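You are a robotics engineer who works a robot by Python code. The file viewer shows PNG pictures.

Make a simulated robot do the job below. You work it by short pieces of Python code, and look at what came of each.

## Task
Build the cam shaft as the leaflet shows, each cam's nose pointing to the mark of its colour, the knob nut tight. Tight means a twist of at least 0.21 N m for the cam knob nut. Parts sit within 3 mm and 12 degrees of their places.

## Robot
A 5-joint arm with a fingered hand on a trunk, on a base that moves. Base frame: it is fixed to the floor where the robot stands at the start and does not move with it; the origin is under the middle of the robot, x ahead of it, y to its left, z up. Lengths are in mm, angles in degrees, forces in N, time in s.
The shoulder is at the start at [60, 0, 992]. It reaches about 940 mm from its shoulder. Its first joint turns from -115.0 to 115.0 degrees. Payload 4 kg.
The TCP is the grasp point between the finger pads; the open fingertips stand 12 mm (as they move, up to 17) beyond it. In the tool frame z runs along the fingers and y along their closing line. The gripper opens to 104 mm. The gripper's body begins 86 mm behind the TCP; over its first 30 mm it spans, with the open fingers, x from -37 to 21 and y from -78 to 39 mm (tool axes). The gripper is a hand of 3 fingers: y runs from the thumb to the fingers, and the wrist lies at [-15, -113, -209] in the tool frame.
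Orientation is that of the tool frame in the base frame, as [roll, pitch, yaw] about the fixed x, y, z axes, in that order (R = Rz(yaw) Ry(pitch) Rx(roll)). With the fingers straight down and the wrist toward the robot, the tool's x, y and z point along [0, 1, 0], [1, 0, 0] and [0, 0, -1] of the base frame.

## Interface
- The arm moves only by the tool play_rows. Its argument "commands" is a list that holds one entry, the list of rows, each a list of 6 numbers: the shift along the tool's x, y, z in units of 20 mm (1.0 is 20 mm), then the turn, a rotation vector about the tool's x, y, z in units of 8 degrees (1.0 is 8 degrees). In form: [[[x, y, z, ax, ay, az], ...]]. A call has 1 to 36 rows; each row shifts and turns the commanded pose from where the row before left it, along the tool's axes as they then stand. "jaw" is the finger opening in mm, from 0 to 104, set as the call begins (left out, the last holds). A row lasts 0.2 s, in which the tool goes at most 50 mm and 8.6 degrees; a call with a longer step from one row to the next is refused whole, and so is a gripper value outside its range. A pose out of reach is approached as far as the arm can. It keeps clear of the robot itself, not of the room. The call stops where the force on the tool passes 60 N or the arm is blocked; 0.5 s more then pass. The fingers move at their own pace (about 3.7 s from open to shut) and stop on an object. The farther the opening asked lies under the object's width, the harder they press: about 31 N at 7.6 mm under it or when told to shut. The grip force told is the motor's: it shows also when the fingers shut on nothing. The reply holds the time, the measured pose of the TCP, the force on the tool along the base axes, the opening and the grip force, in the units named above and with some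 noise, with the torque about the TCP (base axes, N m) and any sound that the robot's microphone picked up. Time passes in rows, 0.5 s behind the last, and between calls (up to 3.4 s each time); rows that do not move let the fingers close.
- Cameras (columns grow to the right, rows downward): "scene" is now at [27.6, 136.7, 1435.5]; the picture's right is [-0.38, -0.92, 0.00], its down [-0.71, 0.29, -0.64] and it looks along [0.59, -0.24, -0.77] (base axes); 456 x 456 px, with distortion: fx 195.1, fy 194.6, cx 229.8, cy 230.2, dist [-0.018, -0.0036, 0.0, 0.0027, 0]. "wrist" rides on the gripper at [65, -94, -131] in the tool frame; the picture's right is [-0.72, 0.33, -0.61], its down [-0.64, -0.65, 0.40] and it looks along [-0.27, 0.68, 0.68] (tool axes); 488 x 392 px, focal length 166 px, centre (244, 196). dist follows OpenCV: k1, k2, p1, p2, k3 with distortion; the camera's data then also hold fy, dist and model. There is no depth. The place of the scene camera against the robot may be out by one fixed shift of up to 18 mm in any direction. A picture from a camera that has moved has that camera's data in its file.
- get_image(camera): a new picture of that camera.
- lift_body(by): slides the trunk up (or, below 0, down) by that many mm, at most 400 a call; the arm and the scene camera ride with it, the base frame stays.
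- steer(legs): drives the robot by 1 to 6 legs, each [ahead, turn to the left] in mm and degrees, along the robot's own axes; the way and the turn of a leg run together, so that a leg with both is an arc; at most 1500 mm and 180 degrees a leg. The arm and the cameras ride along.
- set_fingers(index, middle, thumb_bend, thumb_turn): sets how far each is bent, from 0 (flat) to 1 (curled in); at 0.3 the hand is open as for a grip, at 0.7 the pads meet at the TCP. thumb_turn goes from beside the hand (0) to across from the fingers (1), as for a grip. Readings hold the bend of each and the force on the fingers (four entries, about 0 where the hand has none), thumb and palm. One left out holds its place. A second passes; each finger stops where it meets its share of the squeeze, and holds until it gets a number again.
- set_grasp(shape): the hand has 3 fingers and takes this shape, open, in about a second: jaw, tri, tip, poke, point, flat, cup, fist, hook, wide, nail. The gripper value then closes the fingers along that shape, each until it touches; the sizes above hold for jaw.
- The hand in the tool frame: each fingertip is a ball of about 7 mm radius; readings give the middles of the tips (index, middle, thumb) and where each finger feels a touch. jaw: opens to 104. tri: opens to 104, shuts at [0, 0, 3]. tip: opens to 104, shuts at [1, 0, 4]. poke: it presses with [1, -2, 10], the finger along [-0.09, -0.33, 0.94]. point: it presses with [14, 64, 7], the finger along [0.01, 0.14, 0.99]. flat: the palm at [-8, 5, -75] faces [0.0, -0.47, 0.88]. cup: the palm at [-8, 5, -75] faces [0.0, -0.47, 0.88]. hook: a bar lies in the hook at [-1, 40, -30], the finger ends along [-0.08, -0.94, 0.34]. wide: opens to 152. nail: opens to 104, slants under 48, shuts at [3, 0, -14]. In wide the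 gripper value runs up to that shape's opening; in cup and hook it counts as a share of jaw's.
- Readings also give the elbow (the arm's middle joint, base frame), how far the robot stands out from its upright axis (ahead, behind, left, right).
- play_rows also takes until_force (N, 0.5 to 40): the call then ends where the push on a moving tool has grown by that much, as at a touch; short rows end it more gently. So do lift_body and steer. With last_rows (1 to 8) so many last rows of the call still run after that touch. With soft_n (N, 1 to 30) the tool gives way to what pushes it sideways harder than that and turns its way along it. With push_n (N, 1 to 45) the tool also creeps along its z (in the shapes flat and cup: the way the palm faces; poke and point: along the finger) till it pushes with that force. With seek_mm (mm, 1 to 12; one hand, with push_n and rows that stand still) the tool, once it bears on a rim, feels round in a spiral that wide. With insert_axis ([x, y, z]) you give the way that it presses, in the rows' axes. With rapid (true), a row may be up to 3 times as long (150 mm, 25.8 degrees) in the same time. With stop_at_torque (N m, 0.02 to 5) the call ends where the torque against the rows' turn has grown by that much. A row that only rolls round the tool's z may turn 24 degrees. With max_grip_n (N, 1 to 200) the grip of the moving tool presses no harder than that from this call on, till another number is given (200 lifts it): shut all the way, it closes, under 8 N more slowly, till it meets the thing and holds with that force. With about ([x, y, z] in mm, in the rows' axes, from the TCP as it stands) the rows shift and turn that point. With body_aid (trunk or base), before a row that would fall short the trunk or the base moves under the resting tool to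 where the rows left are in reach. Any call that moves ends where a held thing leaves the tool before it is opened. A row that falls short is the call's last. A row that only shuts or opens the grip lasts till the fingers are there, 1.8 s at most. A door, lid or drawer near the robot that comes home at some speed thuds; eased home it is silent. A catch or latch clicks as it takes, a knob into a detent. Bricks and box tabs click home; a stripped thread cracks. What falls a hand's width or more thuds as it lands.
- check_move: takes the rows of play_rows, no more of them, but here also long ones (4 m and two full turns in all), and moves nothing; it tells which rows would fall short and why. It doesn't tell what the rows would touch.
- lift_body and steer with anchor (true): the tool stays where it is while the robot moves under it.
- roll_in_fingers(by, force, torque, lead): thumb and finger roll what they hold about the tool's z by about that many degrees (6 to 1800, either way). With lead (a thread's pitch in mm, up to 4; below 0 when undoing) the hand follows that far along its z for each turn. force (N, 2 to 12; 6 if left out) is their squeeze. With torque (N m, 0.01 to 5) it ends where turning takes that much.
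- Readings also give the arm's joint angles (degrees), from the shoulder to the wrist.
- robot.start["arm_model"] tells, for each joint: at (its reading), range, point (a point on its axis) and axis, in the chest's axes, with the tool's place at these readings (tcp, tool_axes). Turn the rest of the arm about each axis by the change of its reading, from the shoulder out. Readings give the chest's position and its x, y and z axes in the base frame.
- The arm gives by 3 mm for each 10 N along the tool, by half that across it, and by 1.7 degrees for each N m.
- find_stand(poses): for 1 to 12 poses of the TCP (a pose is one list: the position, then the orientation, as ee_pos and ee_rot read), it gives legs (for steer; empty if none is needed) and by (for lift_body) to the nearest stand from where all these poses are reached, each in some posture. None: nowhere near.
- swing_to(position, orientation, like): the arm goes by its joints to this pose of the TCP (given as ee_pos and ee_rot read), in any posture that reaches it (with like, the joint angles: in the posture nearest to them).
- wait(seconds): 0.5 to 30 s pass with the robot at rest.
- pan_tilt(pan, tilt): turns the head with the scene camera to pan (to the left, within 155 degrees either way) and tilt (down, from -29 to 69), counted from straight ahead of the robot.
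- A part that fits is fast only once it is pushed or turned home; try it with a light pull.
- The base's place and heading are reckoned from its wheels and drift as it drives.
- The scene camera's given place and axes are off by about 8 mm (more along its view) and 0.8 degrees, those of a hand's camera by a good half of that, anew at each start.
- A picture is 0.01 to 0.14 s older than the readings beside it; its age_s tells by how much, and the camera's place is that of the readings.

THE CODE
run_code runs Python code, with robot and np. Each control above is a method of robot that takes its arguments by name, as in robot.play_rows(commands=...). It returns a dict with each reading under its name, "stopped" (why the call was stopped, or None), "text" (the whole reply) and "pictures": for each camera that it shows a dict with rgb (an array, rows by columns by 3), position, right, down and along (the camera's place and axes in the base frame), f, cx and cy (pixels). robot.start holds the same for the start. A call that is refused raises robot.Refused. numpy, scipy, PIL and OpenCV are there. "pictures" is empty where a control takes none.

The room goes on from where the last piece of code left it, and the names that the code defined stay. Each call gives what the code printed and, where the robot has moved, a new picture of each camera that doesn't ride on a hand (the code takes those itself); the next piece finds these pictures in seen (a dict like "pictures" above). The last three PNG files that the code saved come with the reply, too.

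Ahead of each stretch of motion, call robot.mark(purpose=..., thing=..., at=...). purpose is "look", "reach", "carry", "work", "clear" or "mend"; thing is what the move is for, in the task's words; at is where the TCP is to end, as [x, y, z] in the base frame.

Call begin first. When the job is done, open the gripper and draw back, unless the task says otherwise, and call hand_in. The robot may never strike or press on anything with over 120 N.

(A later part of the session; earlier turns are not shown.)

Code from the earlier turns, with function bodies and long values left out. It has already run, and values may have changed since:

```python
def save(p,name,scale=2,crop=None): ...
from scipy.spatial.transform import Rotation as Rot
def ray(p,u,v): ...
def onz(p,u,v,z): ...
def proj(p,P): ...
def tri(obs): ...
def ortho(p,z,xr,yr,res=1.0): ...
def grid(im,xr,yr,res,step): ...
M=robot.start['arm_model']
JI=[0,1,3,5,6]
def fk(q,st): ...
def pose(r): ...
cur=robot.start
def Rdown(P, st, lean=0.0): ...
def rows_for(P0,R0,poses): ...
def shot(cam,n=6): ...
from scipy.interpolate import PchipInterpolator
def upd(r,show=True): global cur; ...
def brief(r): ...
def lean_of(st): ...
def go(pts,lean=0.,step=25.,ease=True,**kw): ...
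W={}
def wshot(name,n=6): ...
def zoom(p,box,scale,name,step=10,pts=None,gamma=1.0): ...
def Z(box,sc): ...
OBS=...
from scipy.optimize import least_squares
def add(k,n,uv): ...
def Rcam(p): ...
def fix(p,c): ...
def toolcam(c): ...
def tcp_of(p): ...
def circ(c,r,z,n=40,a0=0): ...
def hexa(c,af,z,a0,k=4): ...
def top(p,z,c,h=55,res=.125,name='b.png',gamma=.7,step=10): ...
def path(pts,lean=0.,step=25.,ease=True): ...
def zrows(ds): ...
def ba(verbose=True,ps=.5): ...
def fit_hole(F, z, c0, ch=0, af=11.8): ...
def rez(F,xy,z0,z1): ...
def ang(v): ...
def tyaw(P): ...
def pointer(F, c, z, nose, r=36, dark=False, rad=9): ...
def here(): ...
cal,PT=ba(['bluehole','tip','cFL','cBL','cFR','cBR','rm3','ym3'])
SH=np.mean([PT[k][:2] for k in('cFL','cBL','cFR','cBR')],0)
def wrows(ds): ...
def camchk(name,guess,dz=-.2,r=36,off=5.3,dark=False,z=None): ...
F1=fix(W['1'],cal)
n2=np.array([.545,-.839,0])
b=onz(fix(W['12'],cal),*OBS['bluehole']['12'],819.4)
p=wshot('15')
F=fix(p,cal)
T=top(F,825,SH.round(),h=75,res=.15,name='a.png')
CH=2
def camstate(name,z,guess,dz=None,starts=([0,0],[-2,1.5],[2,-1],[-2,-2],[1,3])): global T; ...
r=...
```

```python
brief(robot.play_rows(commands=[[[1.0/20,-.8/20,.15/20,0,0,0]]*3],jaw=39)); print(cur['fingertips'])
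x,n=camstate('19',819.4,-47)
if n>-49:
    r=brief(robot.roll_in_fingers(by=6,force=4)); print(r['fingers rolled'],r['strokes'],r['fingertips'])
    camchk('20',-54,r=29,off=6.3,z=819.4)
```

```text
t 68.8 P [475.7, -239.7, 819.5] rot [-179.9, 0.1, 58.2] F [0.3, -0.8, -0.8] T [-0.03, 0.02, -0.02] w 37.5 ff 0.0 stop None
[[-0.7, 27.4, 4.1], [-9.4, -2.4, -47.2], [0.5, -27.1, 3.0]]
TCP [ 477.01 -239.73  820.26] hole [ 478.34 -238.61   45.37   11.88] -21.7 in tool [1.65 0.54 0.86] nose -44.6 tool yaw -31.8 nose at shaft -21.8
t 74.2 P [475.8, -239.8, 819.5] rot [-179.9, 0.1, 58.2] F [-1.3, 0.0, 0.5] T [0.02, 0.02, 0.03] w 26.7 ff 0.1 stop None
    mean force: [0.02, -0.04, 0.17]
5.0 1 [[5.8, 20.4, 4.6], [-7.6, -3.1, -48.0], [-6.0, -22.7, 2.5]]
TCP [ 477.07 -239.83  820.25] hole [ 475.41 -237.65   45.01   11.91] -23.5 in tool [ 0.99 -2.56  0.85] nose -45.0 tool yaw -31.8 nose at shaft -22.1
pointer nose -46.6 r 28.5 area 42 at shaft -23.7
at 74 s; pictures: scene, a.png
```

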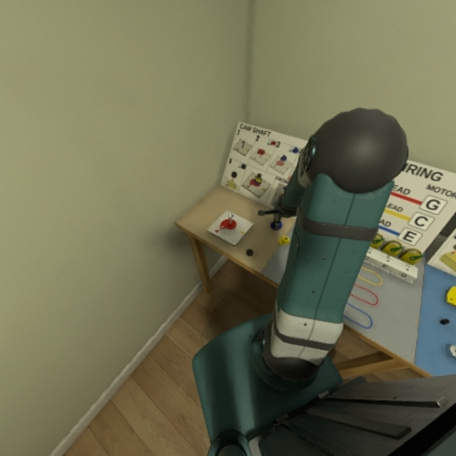

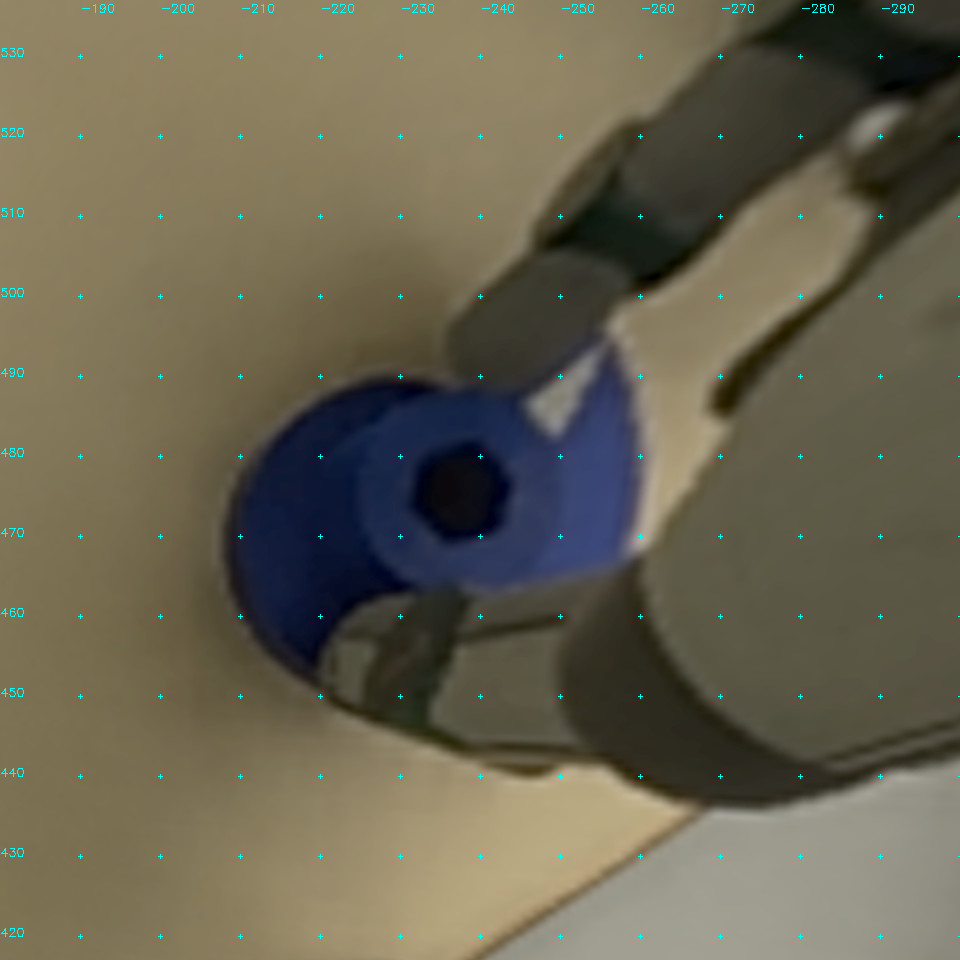

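```python
robot.mark(purpose='reach',thing='blue cam',at=[475,-238,820])
brief(robot.play_rows(commands=[[[0,-1.2/20,0,0,0,0]]*2],jaw=38)); print(cur['fingertips'])
camchk('21',-47,r=29,off=6.3,z=819.4)
r=brief(robot.play_rows(commands=[[[0]*6]],jaw=0,max_grip_n=7)); print(cur['fingertips'])
camchk('22',-47,r=29,off=6.3,z=819.4)
```

```text
t 74.9 P [474.2, -238.6, 821.0] rot [-179.9, 0.1, 58.2] F [0.3, 0.6, -0.1] T [-0.04, -0.01, 0.01] w 34.1 ff 0.0 stop None
[[0.6, 26.0, 4.0], [-7.6, -3.1, -48.0], [-0.5, -26.1, 3.4]]
TCP [ 473.94 -239.4   820.51] hole [ 473.91 -239.09   44.65   11.91] -22.6 in tool [ 0.25 -0.18  1.11] nose -45.4 tool yaw -31.7 nose at shaft -22.6
pointer nose -47.6 r 27.9 area 34 at shaft -24.8
t 76.2 P [474.2, -238.6, 820.9] rot [-179.9, 0.1, 58.2] F [0.6, 0.2, -0.2] T [0.02, -0.05, 0.04] w 20.0 ff 6.9 stop None
    mean force: [-0.08, 0.22, 0.3]
    touch: [[0.9, 12.6, 4.5], -, [-1.1, -14.1, 3.2]]
[[0.3, 15.8, 3.9], [-8.1, -2.8, -50.9], [-0.7, -18.0, 3.0]]
TCP [ 473.92 -239.47  820.47] hole [ 473.95 -239.38   48.04   11.89] -20.1 in tool [ 0.09 -0.02  1.07] nose -42.0 tool yaw -31.7 nose at shaft -19.2
pointer nose -62.3 r 35.2 area 166 at shaft -39.5
at 76 s; pictures: scene, a.png
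```

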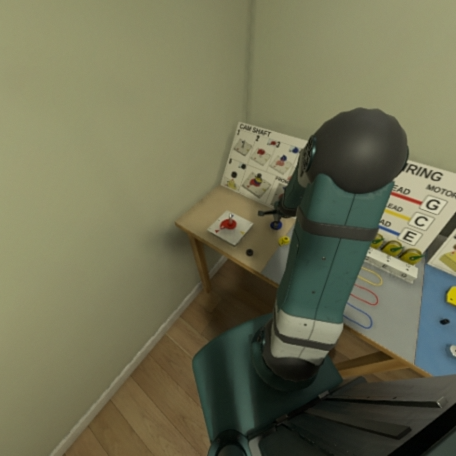

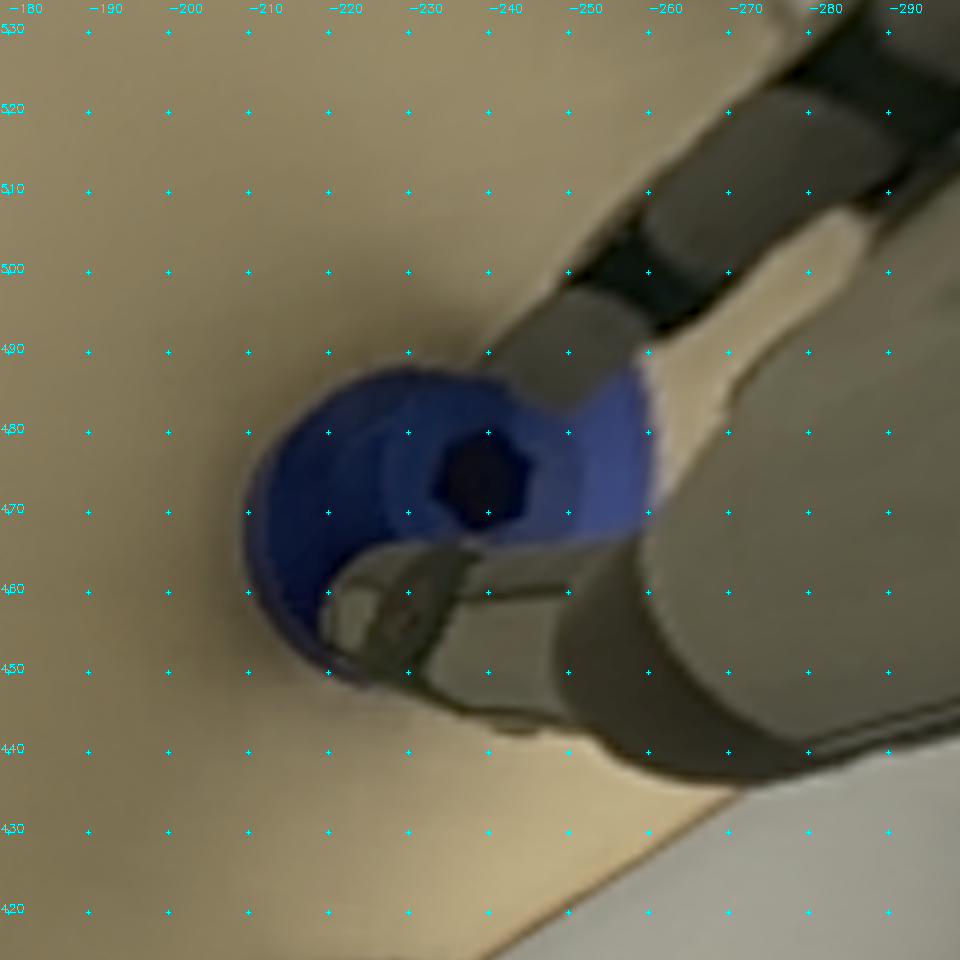

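```python
TA=np.array(M['tool_axes']); AX=TA@np.array(M['axis'][6]); AX/=np.linalg.norm(AX); WR=TA@(np.array(M['point'][5])-M['tcp']); print(AX,WR)
RD=np.array([[0,1,0],[1,0,0],[0,0,-1.]]).T
def Rarm(P,lean=0.,roll=0.,st=None):
    st=st or cur; C=np.array(st['chest axes']).T; o=np.array(st['chest position'])+C@M['point'][0]
    R=RD@Rot.from_euler('x',lean,degrees=True).as_matrix()@Rot.from_rotvec(AX*np.radians(roll)).as_matrix()
    d=np.array(P[:2])-o[:2]; az=np.arctan2(d[1],d[0])-np.arcsin((R@-WR)[1]/np.linalg.norm(d))
    return Rot.from_euler('z',az).as_matrix()@R
def lr_of():
    P,R=pose(cur); return least_squares(lambda x:Rot.from_matrix(Rarm(P,*x).T@R).as_rotvec(),[0,cur['joint angles'][6]]).x
def path(pts,lean=0.,step=25.,ease=True,roll=0.):
    P0,R0=here(); l0,r0=lr_of()
    W_=np.array([P0]+[np.array(p,float) for p in pts]); s=np.r_[0,np.cumsum(np.linalg.norm(np.diff(W_,axis=0),axis=1))]
    f=PchipInterpolator(s,W_,axis=0); k=1.5 if ease else 1
    n=int(min(36,max(1,np.ceil(k*s[-1]/step),np.ceil(k*np.hypot(lean-l0,roll-r0)/7))))
    u=np.arange(1,n+1)/n
    if ease: u=u*u*(3-2*u)
    return rows_for(P0,R0,[(f(x*s[-1]),Rarm(f(x*s[-1]),l0+(lean-l0)*x,r0+(roll-r0)*x)) for x in u])
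def go(pts,lean=0.,step=25.,ease=True,roll=0.,**kw):
    return brief(robot.play_rows(commands=[path(pts,lean,step,ease,roll)],**kw))
R=Rarm(SH,0,3.5); tg=np.r_[533.2,-59.1,898]-R@[.4,.3,18.5]; print(tg,ang(R[:2,1]))
robot.mark(purpose='carry',thing='blue cam',at=[533,-59,856])
go([[479,-226,865],[510,-145,915],tg],0,step=30,roll=3.5); print(cur['fingertips'])
x,n=camstate('23',0,-24,dz=-.8); zoom(W['23'],(130,170,290,330),7,'b.png')
```

```text
[-0.   0.6  0.8] [ -15.05 -113.46 -209.24]
[532.7  -60.1  916.47] -11.96916026772525
t 79.1 P [533.9, -60.6, 915.0] rot [-179.9, -2.3, 77.6] F [1.1, 0.1, -0.4] T [0.01, 0.02, 0.01] w 20.8 ff 6.9 stop None
    touch: [[1.2, 12.0, 4.0], -, [-1.2, -12.5, 3.6]]
[[0.3, 15.8, 3.9], [-7.4, -2.9, -58.2], [-0.7, -18.0, 3.0]]
TCP [533.37 -59.93 915.85] hole [532.88 -59.78   3.51  11.8 ] -21.3 in tool [ 0.01 -0.51  0.8 ] nose -26.5 tool yaw -12.4 nose at shaft -23.0
at 79 s; pictures: scene, a.png, b.png
```

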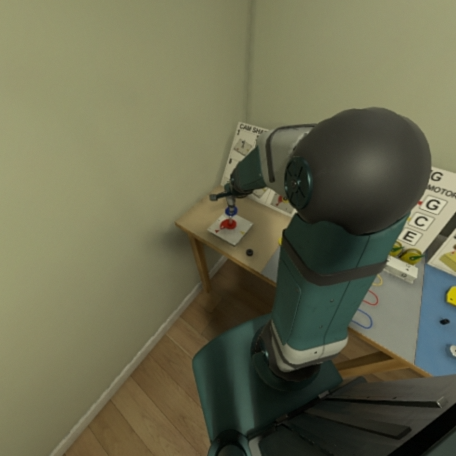

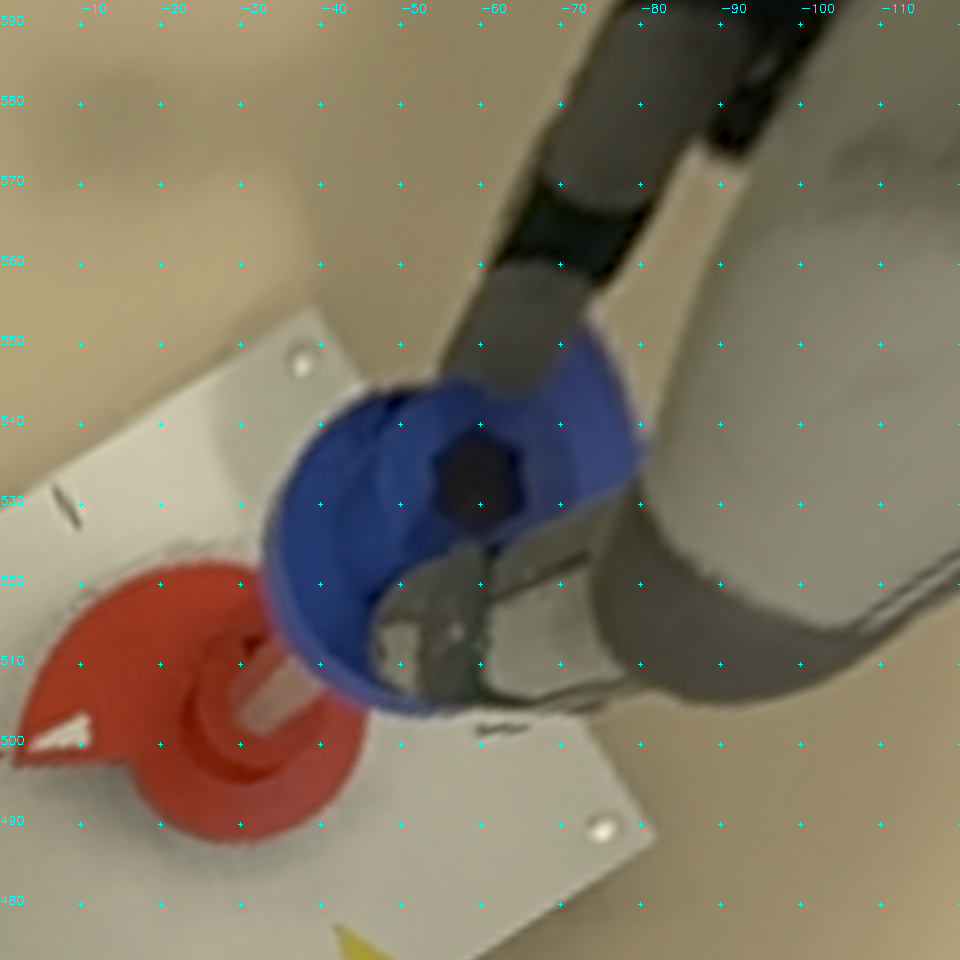

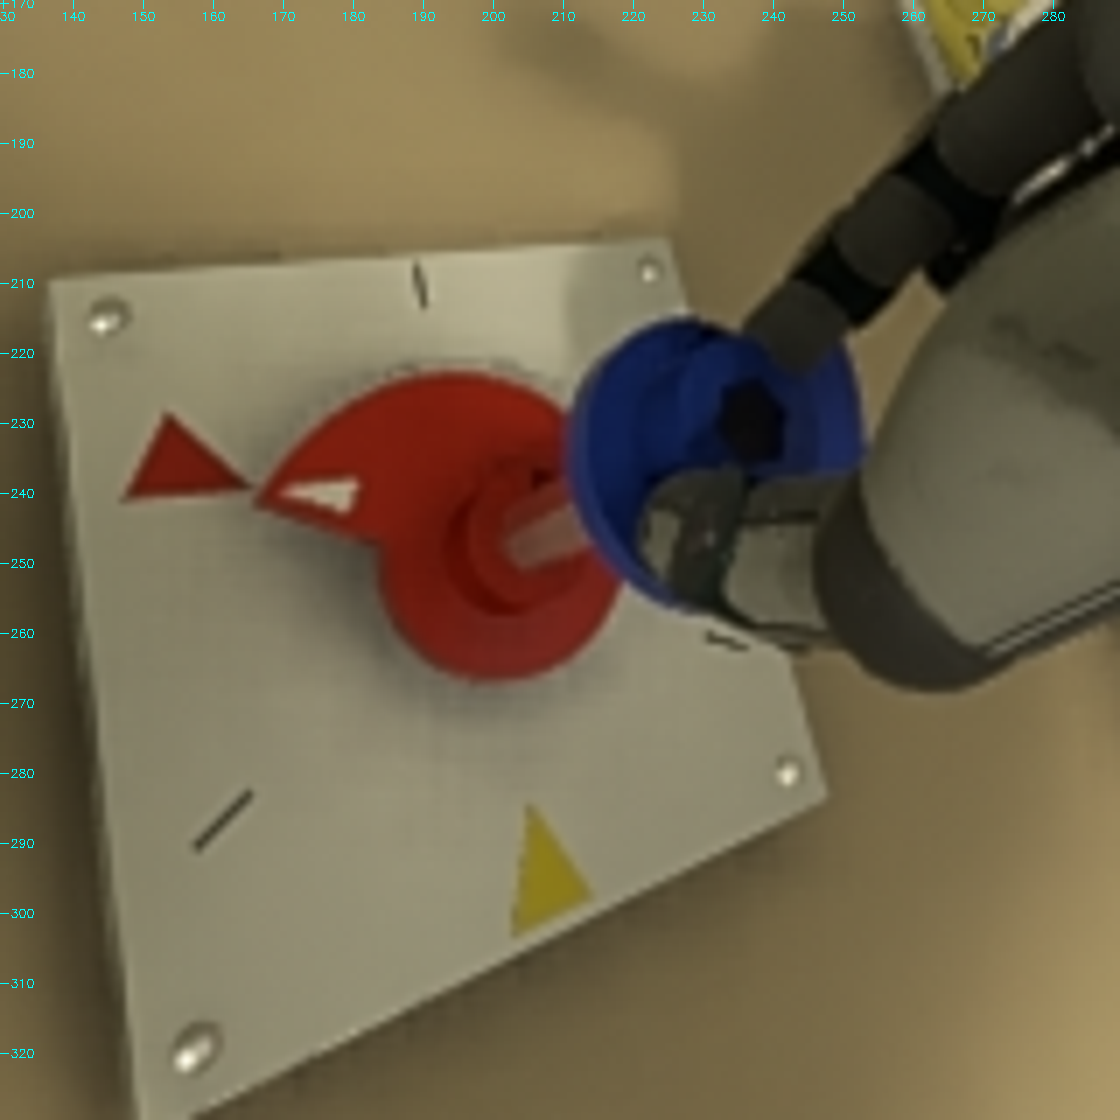

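```python
def plate_off(name,obs,zb):
    F=fix(W[name],cal)
    def res(d):
        G=dict(F); G['position']=F['position']+d
        return np.r_[np.concatenate([(proj(G,PT[k])[0]-zb(*uv))/.25 for k,uv in obs.items()]),d/.7]
    s=least_squares(res,np.zeros(3),loss='soft_l1'); return s.x
d=plate_off('23',{'cFL':(48,279),'sFL':(110,317),'rm1':(167,411),'rm2':(121,501),'rm3':(255,487),'tF':(224,821),'sFR':(198,1048),'ym1':(511,938),'ym2':(595,898),'ym3':(529,799),'cBR':(829,796),'sBR':(788,773),'cBL':(668,238),'sBL':(650,269),'tL':(421,285)},Z((130,170),7))
P,R=tcp_of(W['23']); bore=x[:2]+d[:2]+R[:2,2]*12; e=np.array([533.2,-59.1])-bore; print(d,bore,e)
if np.linalg.norm(e)<2.5:
    r=brief(robot.play_rows(commands=[wrows([[e[0]/2,e[1]/2,-2.5]]*2+[[0,0,-2.2]]*8+[[0,0,-1.6]]*6+[[0,0,-4]]*6+[[0,0,-2]]+[[0,0,-.8]]*9)],until_force=3.5))
    p=wshot('24'); print(tcp_of(p)[0]); F=fix(p,cal); T=top(F,843,SH.round(),h=75,res=.15,name='a.png')
```

```text
[ 0.13  0.02 -0.39] [533.11 -59.28] [0.09 0.18]
t 85.1 P [532.9, -61.1, 856.8] rot [-179.9, -2.3, 77.5] F [-0.6, 0.4, 2.6] T [-0.01, 0.04, -0.01] w 19.6 ff 6.8 stop stopped in row 27: the force on the tool changed by as much as was asked; the commanded pose now lies on the row's line, as far along as the tool got
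    touch: [[0.9, 13.6, 4.1], -, [0.3, -12.2, 2.9]]
[532.4  -61.44 857.3 ]
at 85 s; pictures: scene, a.png
```

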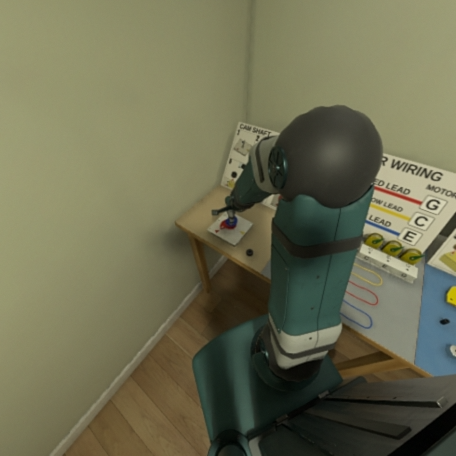

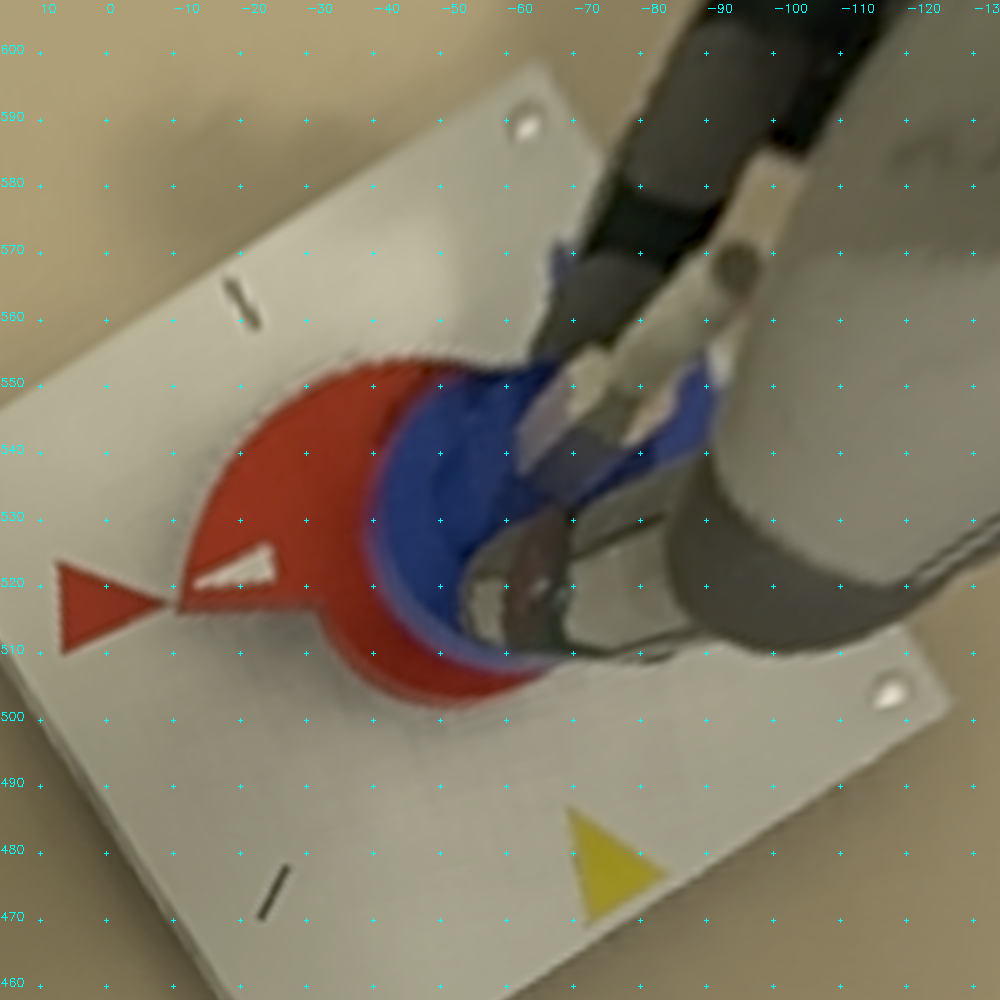

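```python
F=fix(W['16'],cal); y0=onz(F,563/2.5-.5,856/2.5-.5,819.6); yx,q=fit_hole(F,819.6,y0,ch=0); print(y0,yx,q,tyaw(yx))
robot.mark(purpose='clear',thing='blue cam',at=[505,-125,872])
brief(robot.play_rows(commands=[[[0]*6]],jaw=42))
go([[526,-84,868],[500,-128,872]],0,step=22)
p=wshot('25'); save(p,'w.png',2.5); F=fix(p,cal); T=top(F,843.5,SH.round(),h=75,res=.15,name='a.png'); Tb=top(fix(W['16'],cal),807.6,yx[:2].round(),h=50,res=.125,name='b.png')
q,A=pointer(F,SH,843.5,-33,r=28.5); print(ang(q-SH)+6.3,np.linalg.norm(q-SH),A)
```

```text
[ 387.63 -234.5   819.6 ] [ 387.8  -234.68   30.5    12.03] -113.08365542584427 -37.738903788408585
t 86.4 P [532.9, -61.1, 856.3] rot [-179.9, -2.3, 77.5] F [-0.1, -0.5, -0.2] T [0.01, -0.01, -0.02] w 42.3 ff 0.0 stop None
    mean force: [-0.05, 0.23, 0.45]
t 88.1 P [500.9, -127.1, 871.8] rot [179.8, 0.2, 72.3] F [-0.7, 0.4, 0.4] T [-0.02, 0.01, 0.03] w 41.4 ff 0.0 stop None
-24.683926259971 30.365495472348634 44.27
at 88 s; pictures: scene, w.png, a.png, b.png
```

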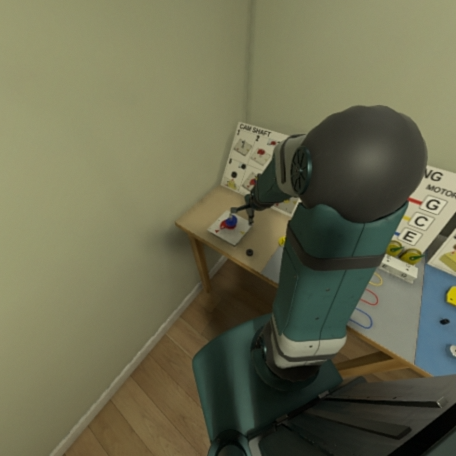

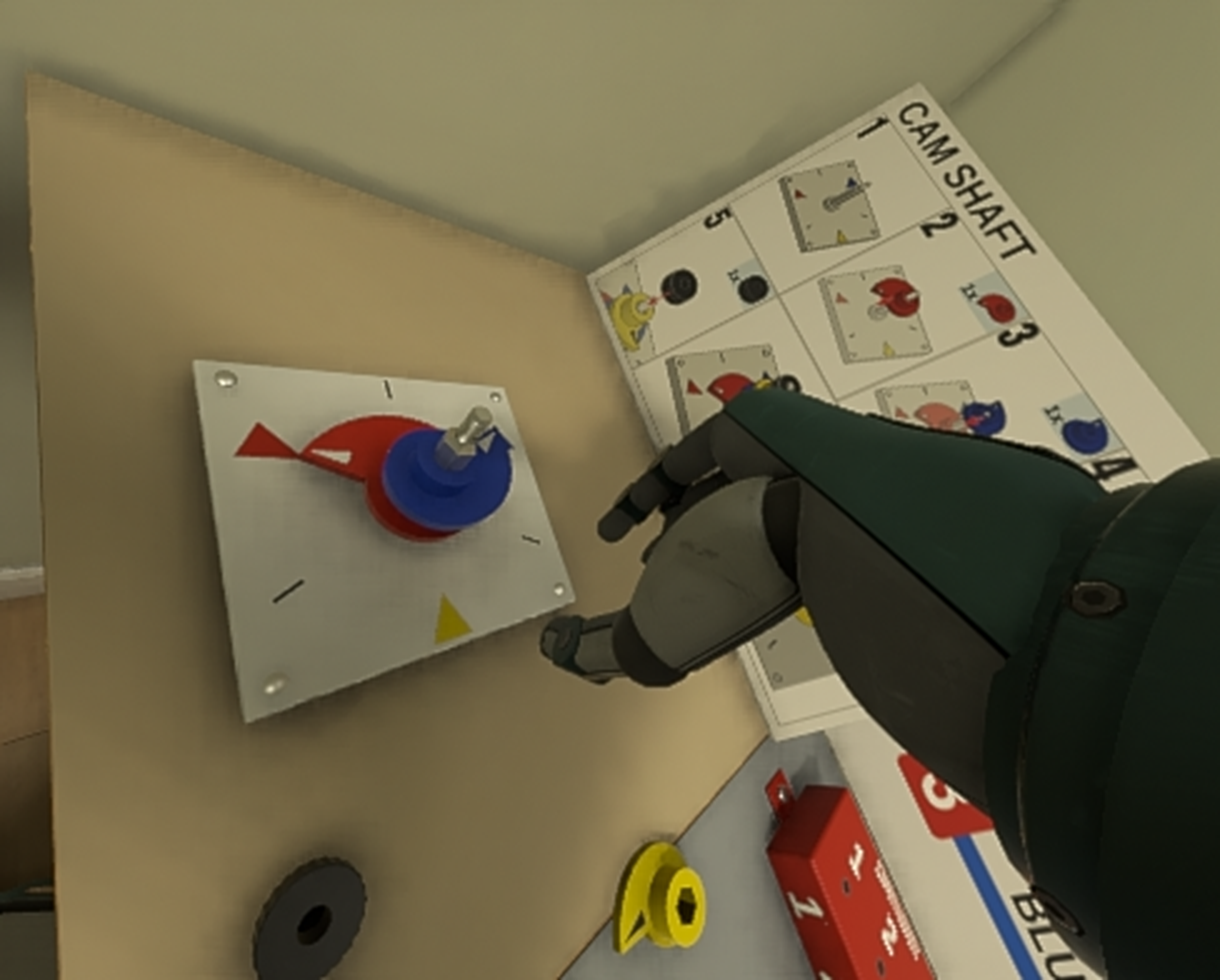

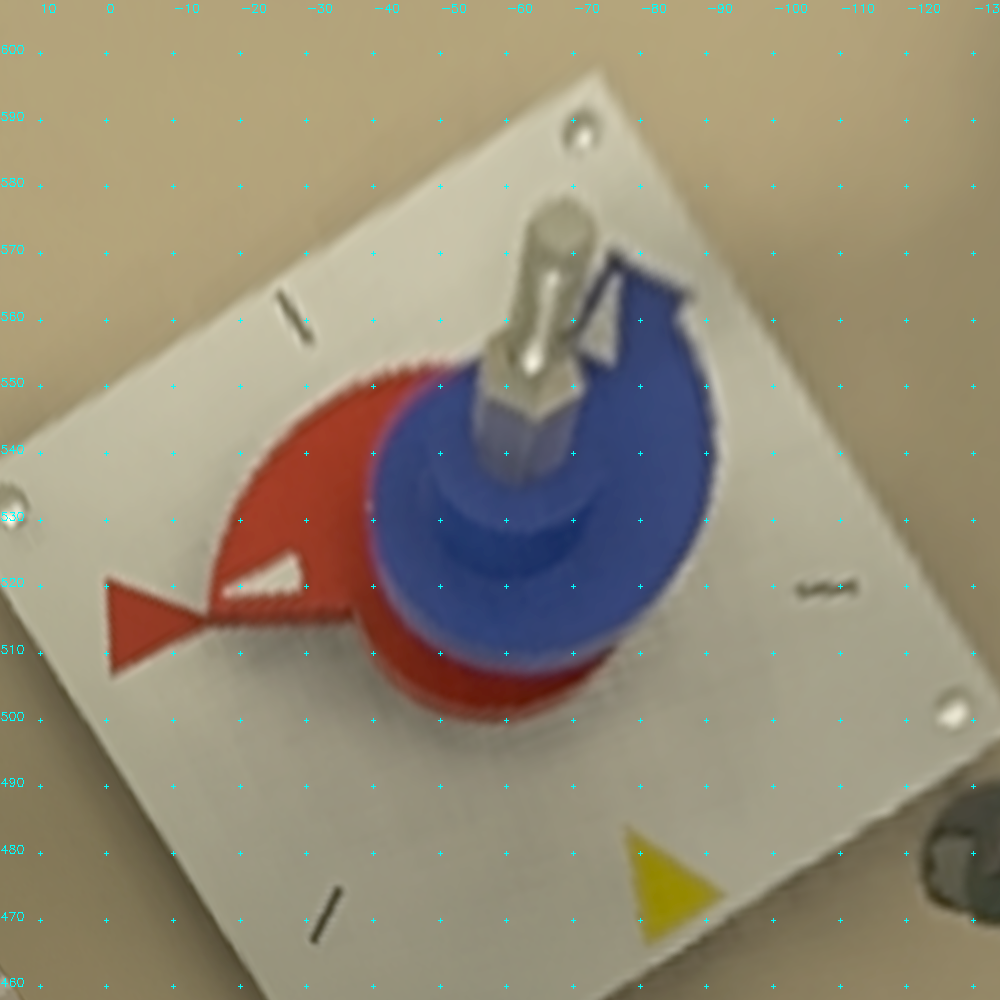

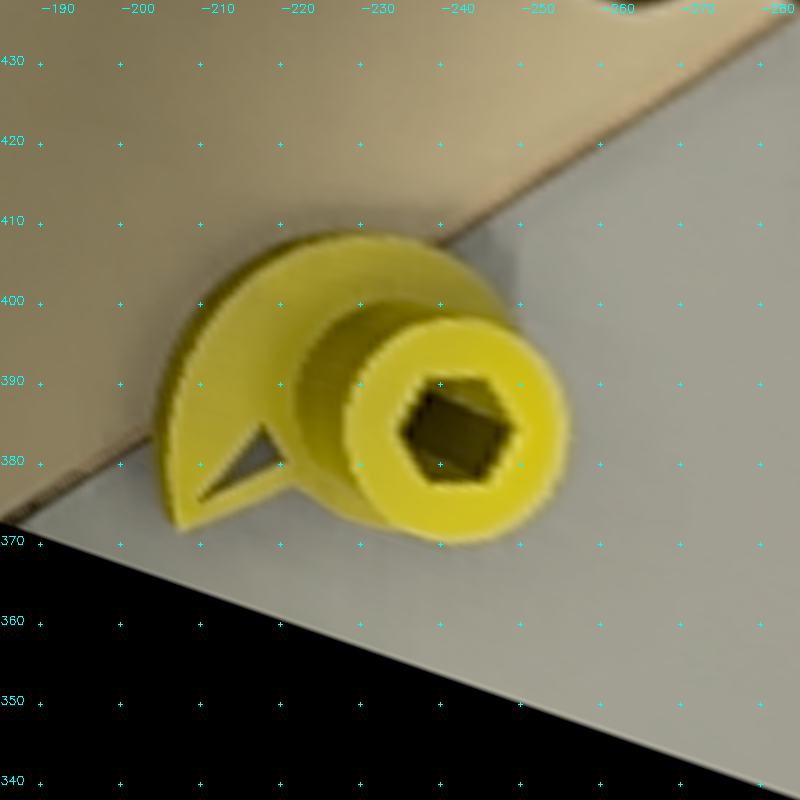

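```python
F=fix(W['25'],cal); print(fit_hole(F,819.6,(388,-235),ch=0))
print(tri([(F,315/2.5-.5,924/2.5-.5),(fix(W['1'],cal),536/2.5-.5,968/2.5-.5)]))
def ik(P,R,dz=0):
    st=dict(cur); st['chest position']=list(np.array(cur['chest position'])+[0,0,dz])
    def res(x):
        q=np.zeros(7); q[JI]=x; p,r=fk(q,st); return np.r_[p-P,300*Rot.from_matrix(r.T@R).as_rotvec()]
    return least_squares(res,np.array(cur['joint angles'])[JI]).x
for dz in(0,50,100,150,200):
    print(dz,[ik(np.array(P),Rarm(P),dz).round(0).tolist() for P in([388,-235,820],[388,-235,845],[393,-83,820],[393,-83,850],[533,-59,900])])
zoom(W['25'],(85,325,165,392),12,'a.png',gamma=.5); zoom(W['1'],(185,355,240,392),16,'b.png',gamma=.5); zoom(W['16'],(150,0,290,100),8,'c.png',gamma=.7)
```

```text
(array([ 388.71, -233.57,   30.09,   11.98]), np.float64(-91.01411570021682))
(array([390.12, -79.92, 815.17]), [0.7801158121640253, 0.7801158121640206])
0 [[38.0, 9.0, 143.0, -8.0, -0.0], [38.0, 4.0, 142.0, -3.0, -0.0], [17.0, 1.0, 153.0, -11.0, -0.0], [17.0, -6.0, 152.0, -4.0, -0.0], [9.0, 7.0, 126.0, 10.0, -0.0]]
50 [[38.0, 18.0, 143.0, -18.0, -0.0], [38.0, 13.0, 143.0, -13.0, -0.0], [17.0, 13.0, 154.0, -24.0, -0.0], [17.0, 5.0, 154.0, -16.0, -0.0], [9.0, 13.0, 128.0, 1.0, -0.0]]
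100 [[38.0, 29.0, 142.0, -28.0, -0.0], [38.0, 23.0, 143.0, -23.0, -0.0], [17.0, 26.0, 152.0, -35.0, -0.0], [17.0, 18.0, 153.0, -28.0, -0.0], [9.0, 21.0, 129.0, -7.0, -0.0]]
150 [[38.0, 39.0, 139.0, -35.0, -0.0], [38.0, 34.0, 141.0, -32.0, -0.0], [17.0, 38.0, 149.0, -45.0, -0.0], [17.0, 31.0, 151.0, -39.0, -0.0], [9.0, 28.0, 129.0, -15.0, -0.0]]
200 [[38.0, 49.0, 135.0, -42.0, -0.0], [38.0, 44.0, 137.0, -39.0, -0.0], [17.0, 50.0, 145.0, -52.0, -0.0], [17.0, 43.0, 148.0, -48.0, -0.0], [9.0, 37.0, 128.0, -22.0, -0.0]]
at 88 s; pictures: a.png, b.png, c.png
```

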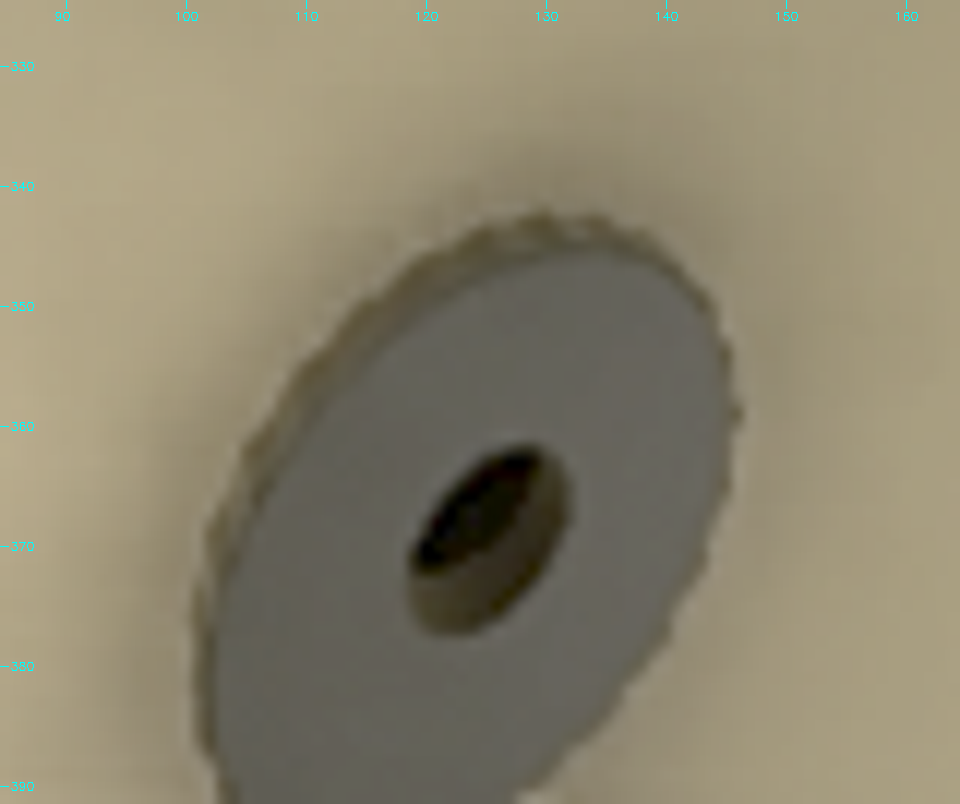

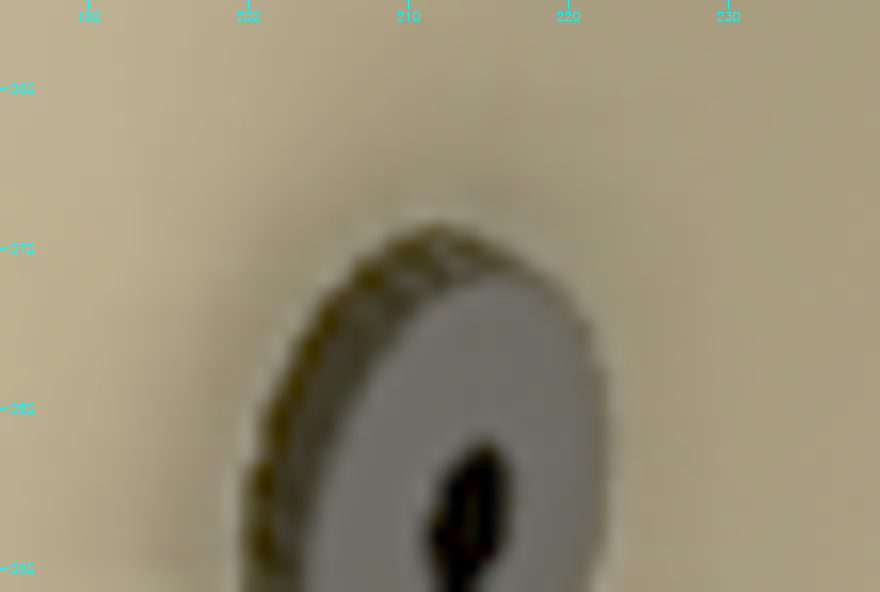

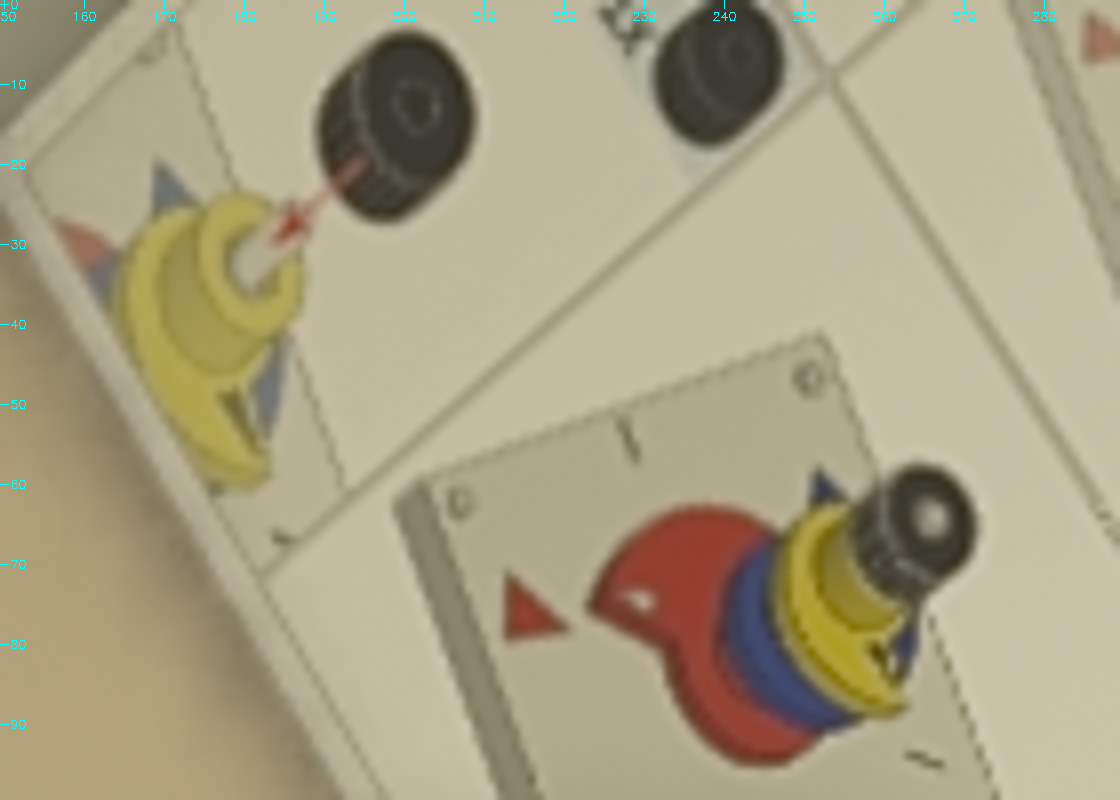

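```python
CH=0
robot.mark(purpose='reach',thing='yellow cam',at=[388,-234.5,820])
go([[420,-205,858],[387.6,-234.4,837]],0,step=28)
x,n=camchk('26',120,r=21,off=8,z=819.8,dark=True); save(W['26'],'w.png',2.5)
```

```text
t 90.4 P [387.1, -234.4, 835.3] rot [-179.8, 0.0, 52.2] F [-0.1, -0.4, -0.1] T [-0.02, 0.0, 0.01] w 41.4 ff 0.0 stop None
TCP [ 387.53 -235.98  836.63] hole [ 387.65 -235.41   31.     11.99] -48.3 in tool [ 0.51 -0.25 16.83] nose 121.0 tool yaw -37.8 nose at shaft 149.9
pointer nose 119.3 r 19.4 area 26 at shaft 148.2
at 90 s; pictures: scene, a.png, w.png
```

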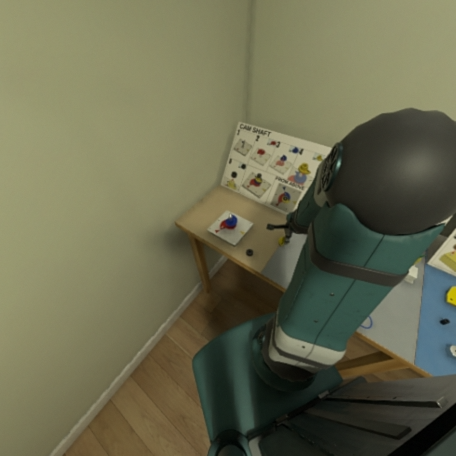

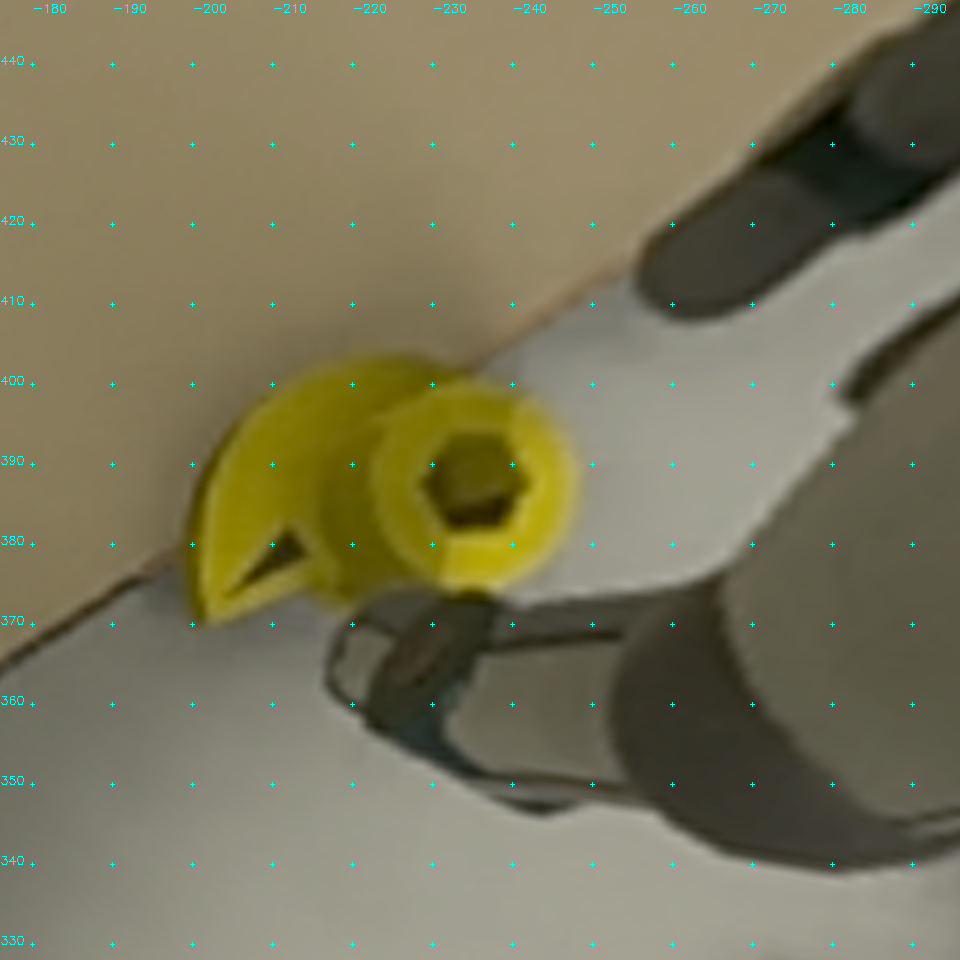

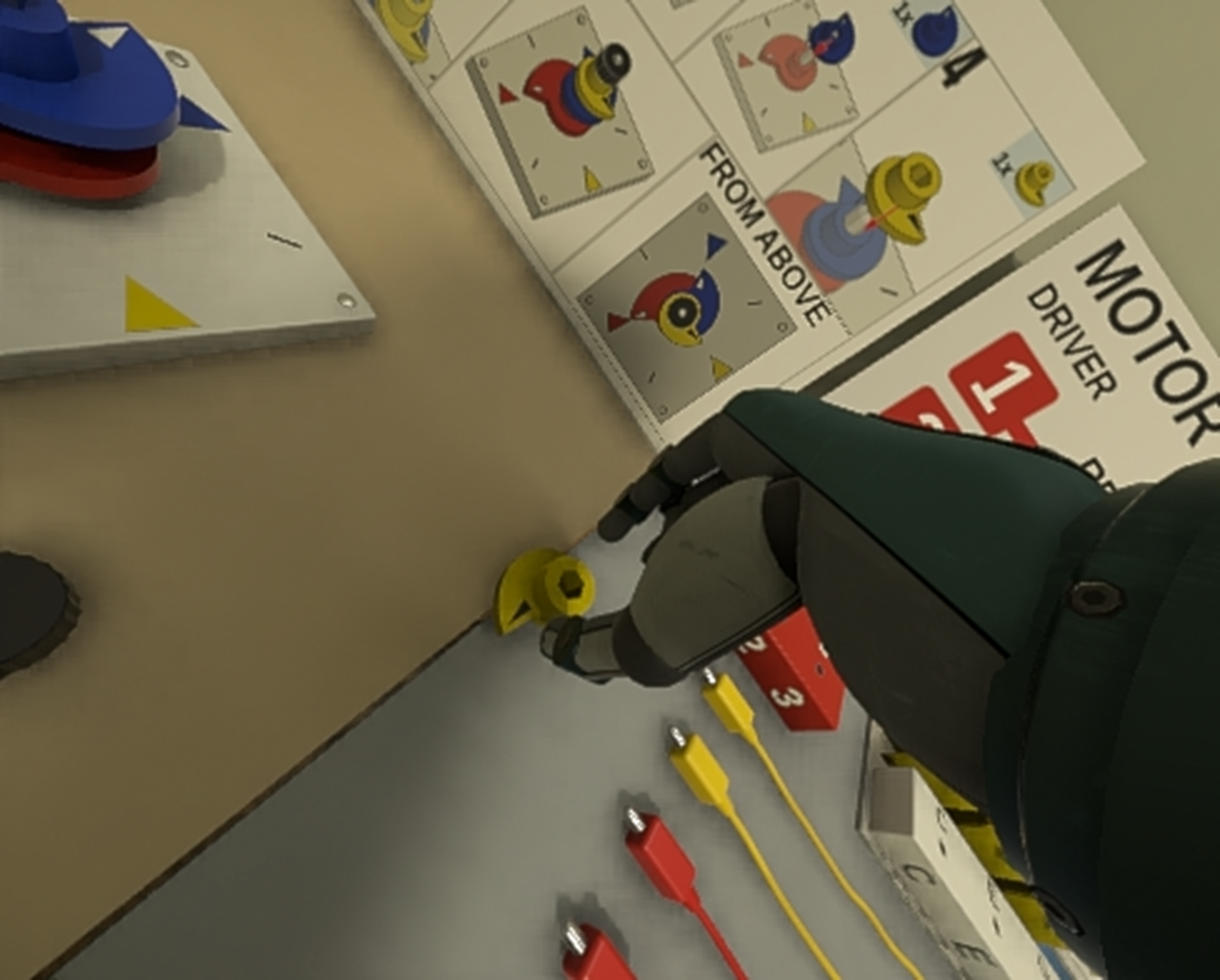

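```python
r=brief(robot.play_rows(commands=[zrows([4.5,4.5,3.3,2,1,.5])],until_force=3))
x,n=camstate('27',819.8,121)
P,R=tcp_of(W['27'])
if r['stopped'] is None and np.linalg.norm(x[:2]-P[:2])<2.6:
    robot.mark(purpose='work',thing='yellow cam',at=[387.6,-235.4,820])
    r=brief(robot.roll_in_fingers(by=-36,force=4)); print(r['fingers rolled'],r['strokes'],r['fingertips'])
    camstate('28',819.8,180)
```

```text
t 92.1 P [387.2, -235.8, 819.8] rot [-179.8, 0.1, 52.1] F [0.8, 0.4, 0.3] T [0.01, -0.01, 0.03] w 41.4 ff 0.1 stop None
TCP [ 386.38 -235.48  820.45] hole [ 387.04 -234.07   30.39   11.93] -42.0 in tool [ 1.52 -0.34  0.64] nose 120.4 tool yaw -37.9 nose at shaft 149.3
t 99.3 P [387.1, -236.0, 820.3] rot [-179.8, 0.1, 52.1] F [0.1, -0.4, -0.2] T [0.0, 0.0, -0.01] w 28.1 ff 0.0 stop None
    mean force: [0.11, 0.01, 0.02]
-35.0 2 [[1.0, 22.2, 4.3], [-8.0, -3.4, -46.6], [-1.0, -23.7, 3.5]]
TCP [ 386.2  -235.75  820.91] hole [ 382.67 -236.38   31.93   11.85] -40.3 in tool [-2.66 -2.4   1.12] nose 181.9 tool yaw -37.9 nose at shaft 210.9
at 99 s; pictures: scene, a.png
```

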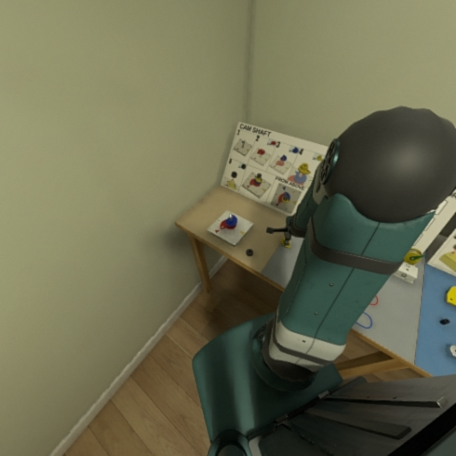

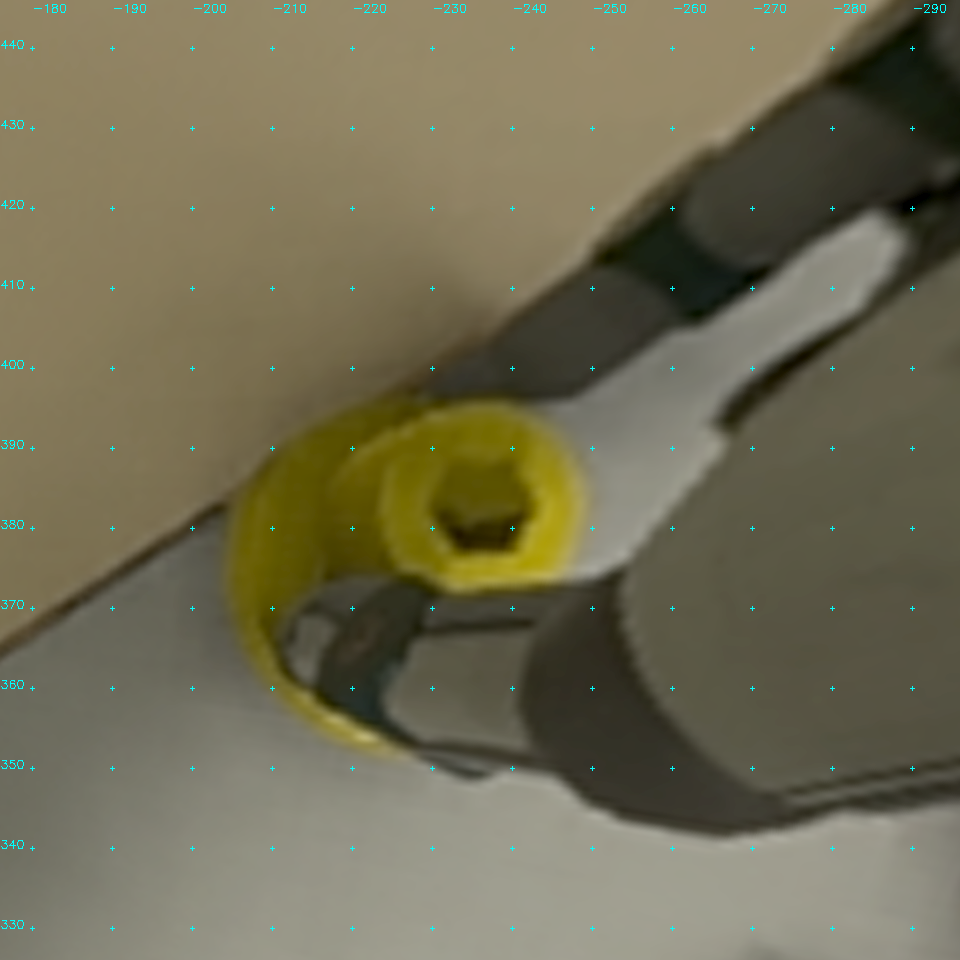

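```python
robot.mark(purpose='reach',thing='yellow cam',at=[382.5,-236.7,820])
brief(robot.play_rows(commands=[[[-1.6/20,-1.1/20,.2/20,0,0,0]]*2]))
r=brief(robot.play_rows(commands=[[[0]*6]],jaw=0,max_grip_n=7)); print(cur['fingertips'])
x,n=camstate('29',819.8,184)
```

```text
t 100.0 P [384.8, -235.1, 819.5] rot [-179.8, 0.2, 52.1] F [-0.2, 0.2, -0.7] T [-0.03, 0.0, 0.01] w 27.6 ff 0.0 stop None
t 101.1 P [384.8, -235.3, 819.5] rot [-179.8, 0.2, 52.1] F [-0.6, -0.4, -0.5] T [-0.02, -0.02, -0.03] w 20.5 ff 7.1 stop None
    mean force: [-0.01, -0.04, 0.2]
    touch: [[1.0, 12.3, 4.5], -, [-2.2, -14.4, 3.7]]
[[0.3, 16.0, 3.3], [-8.1, -3.4, -51.0], [-1.7, -19.5, 3.6]]
TCP [ 384.81 -236.54  822.18] hole [ 383.97 -237.42   39.7    12.05] -37.4 in tool [-1.19 -0.12  2.39] nose 189.7 tool yaw -37.9 nose at shaft 218.6
at 101 s; pictures: scene, a.png
```

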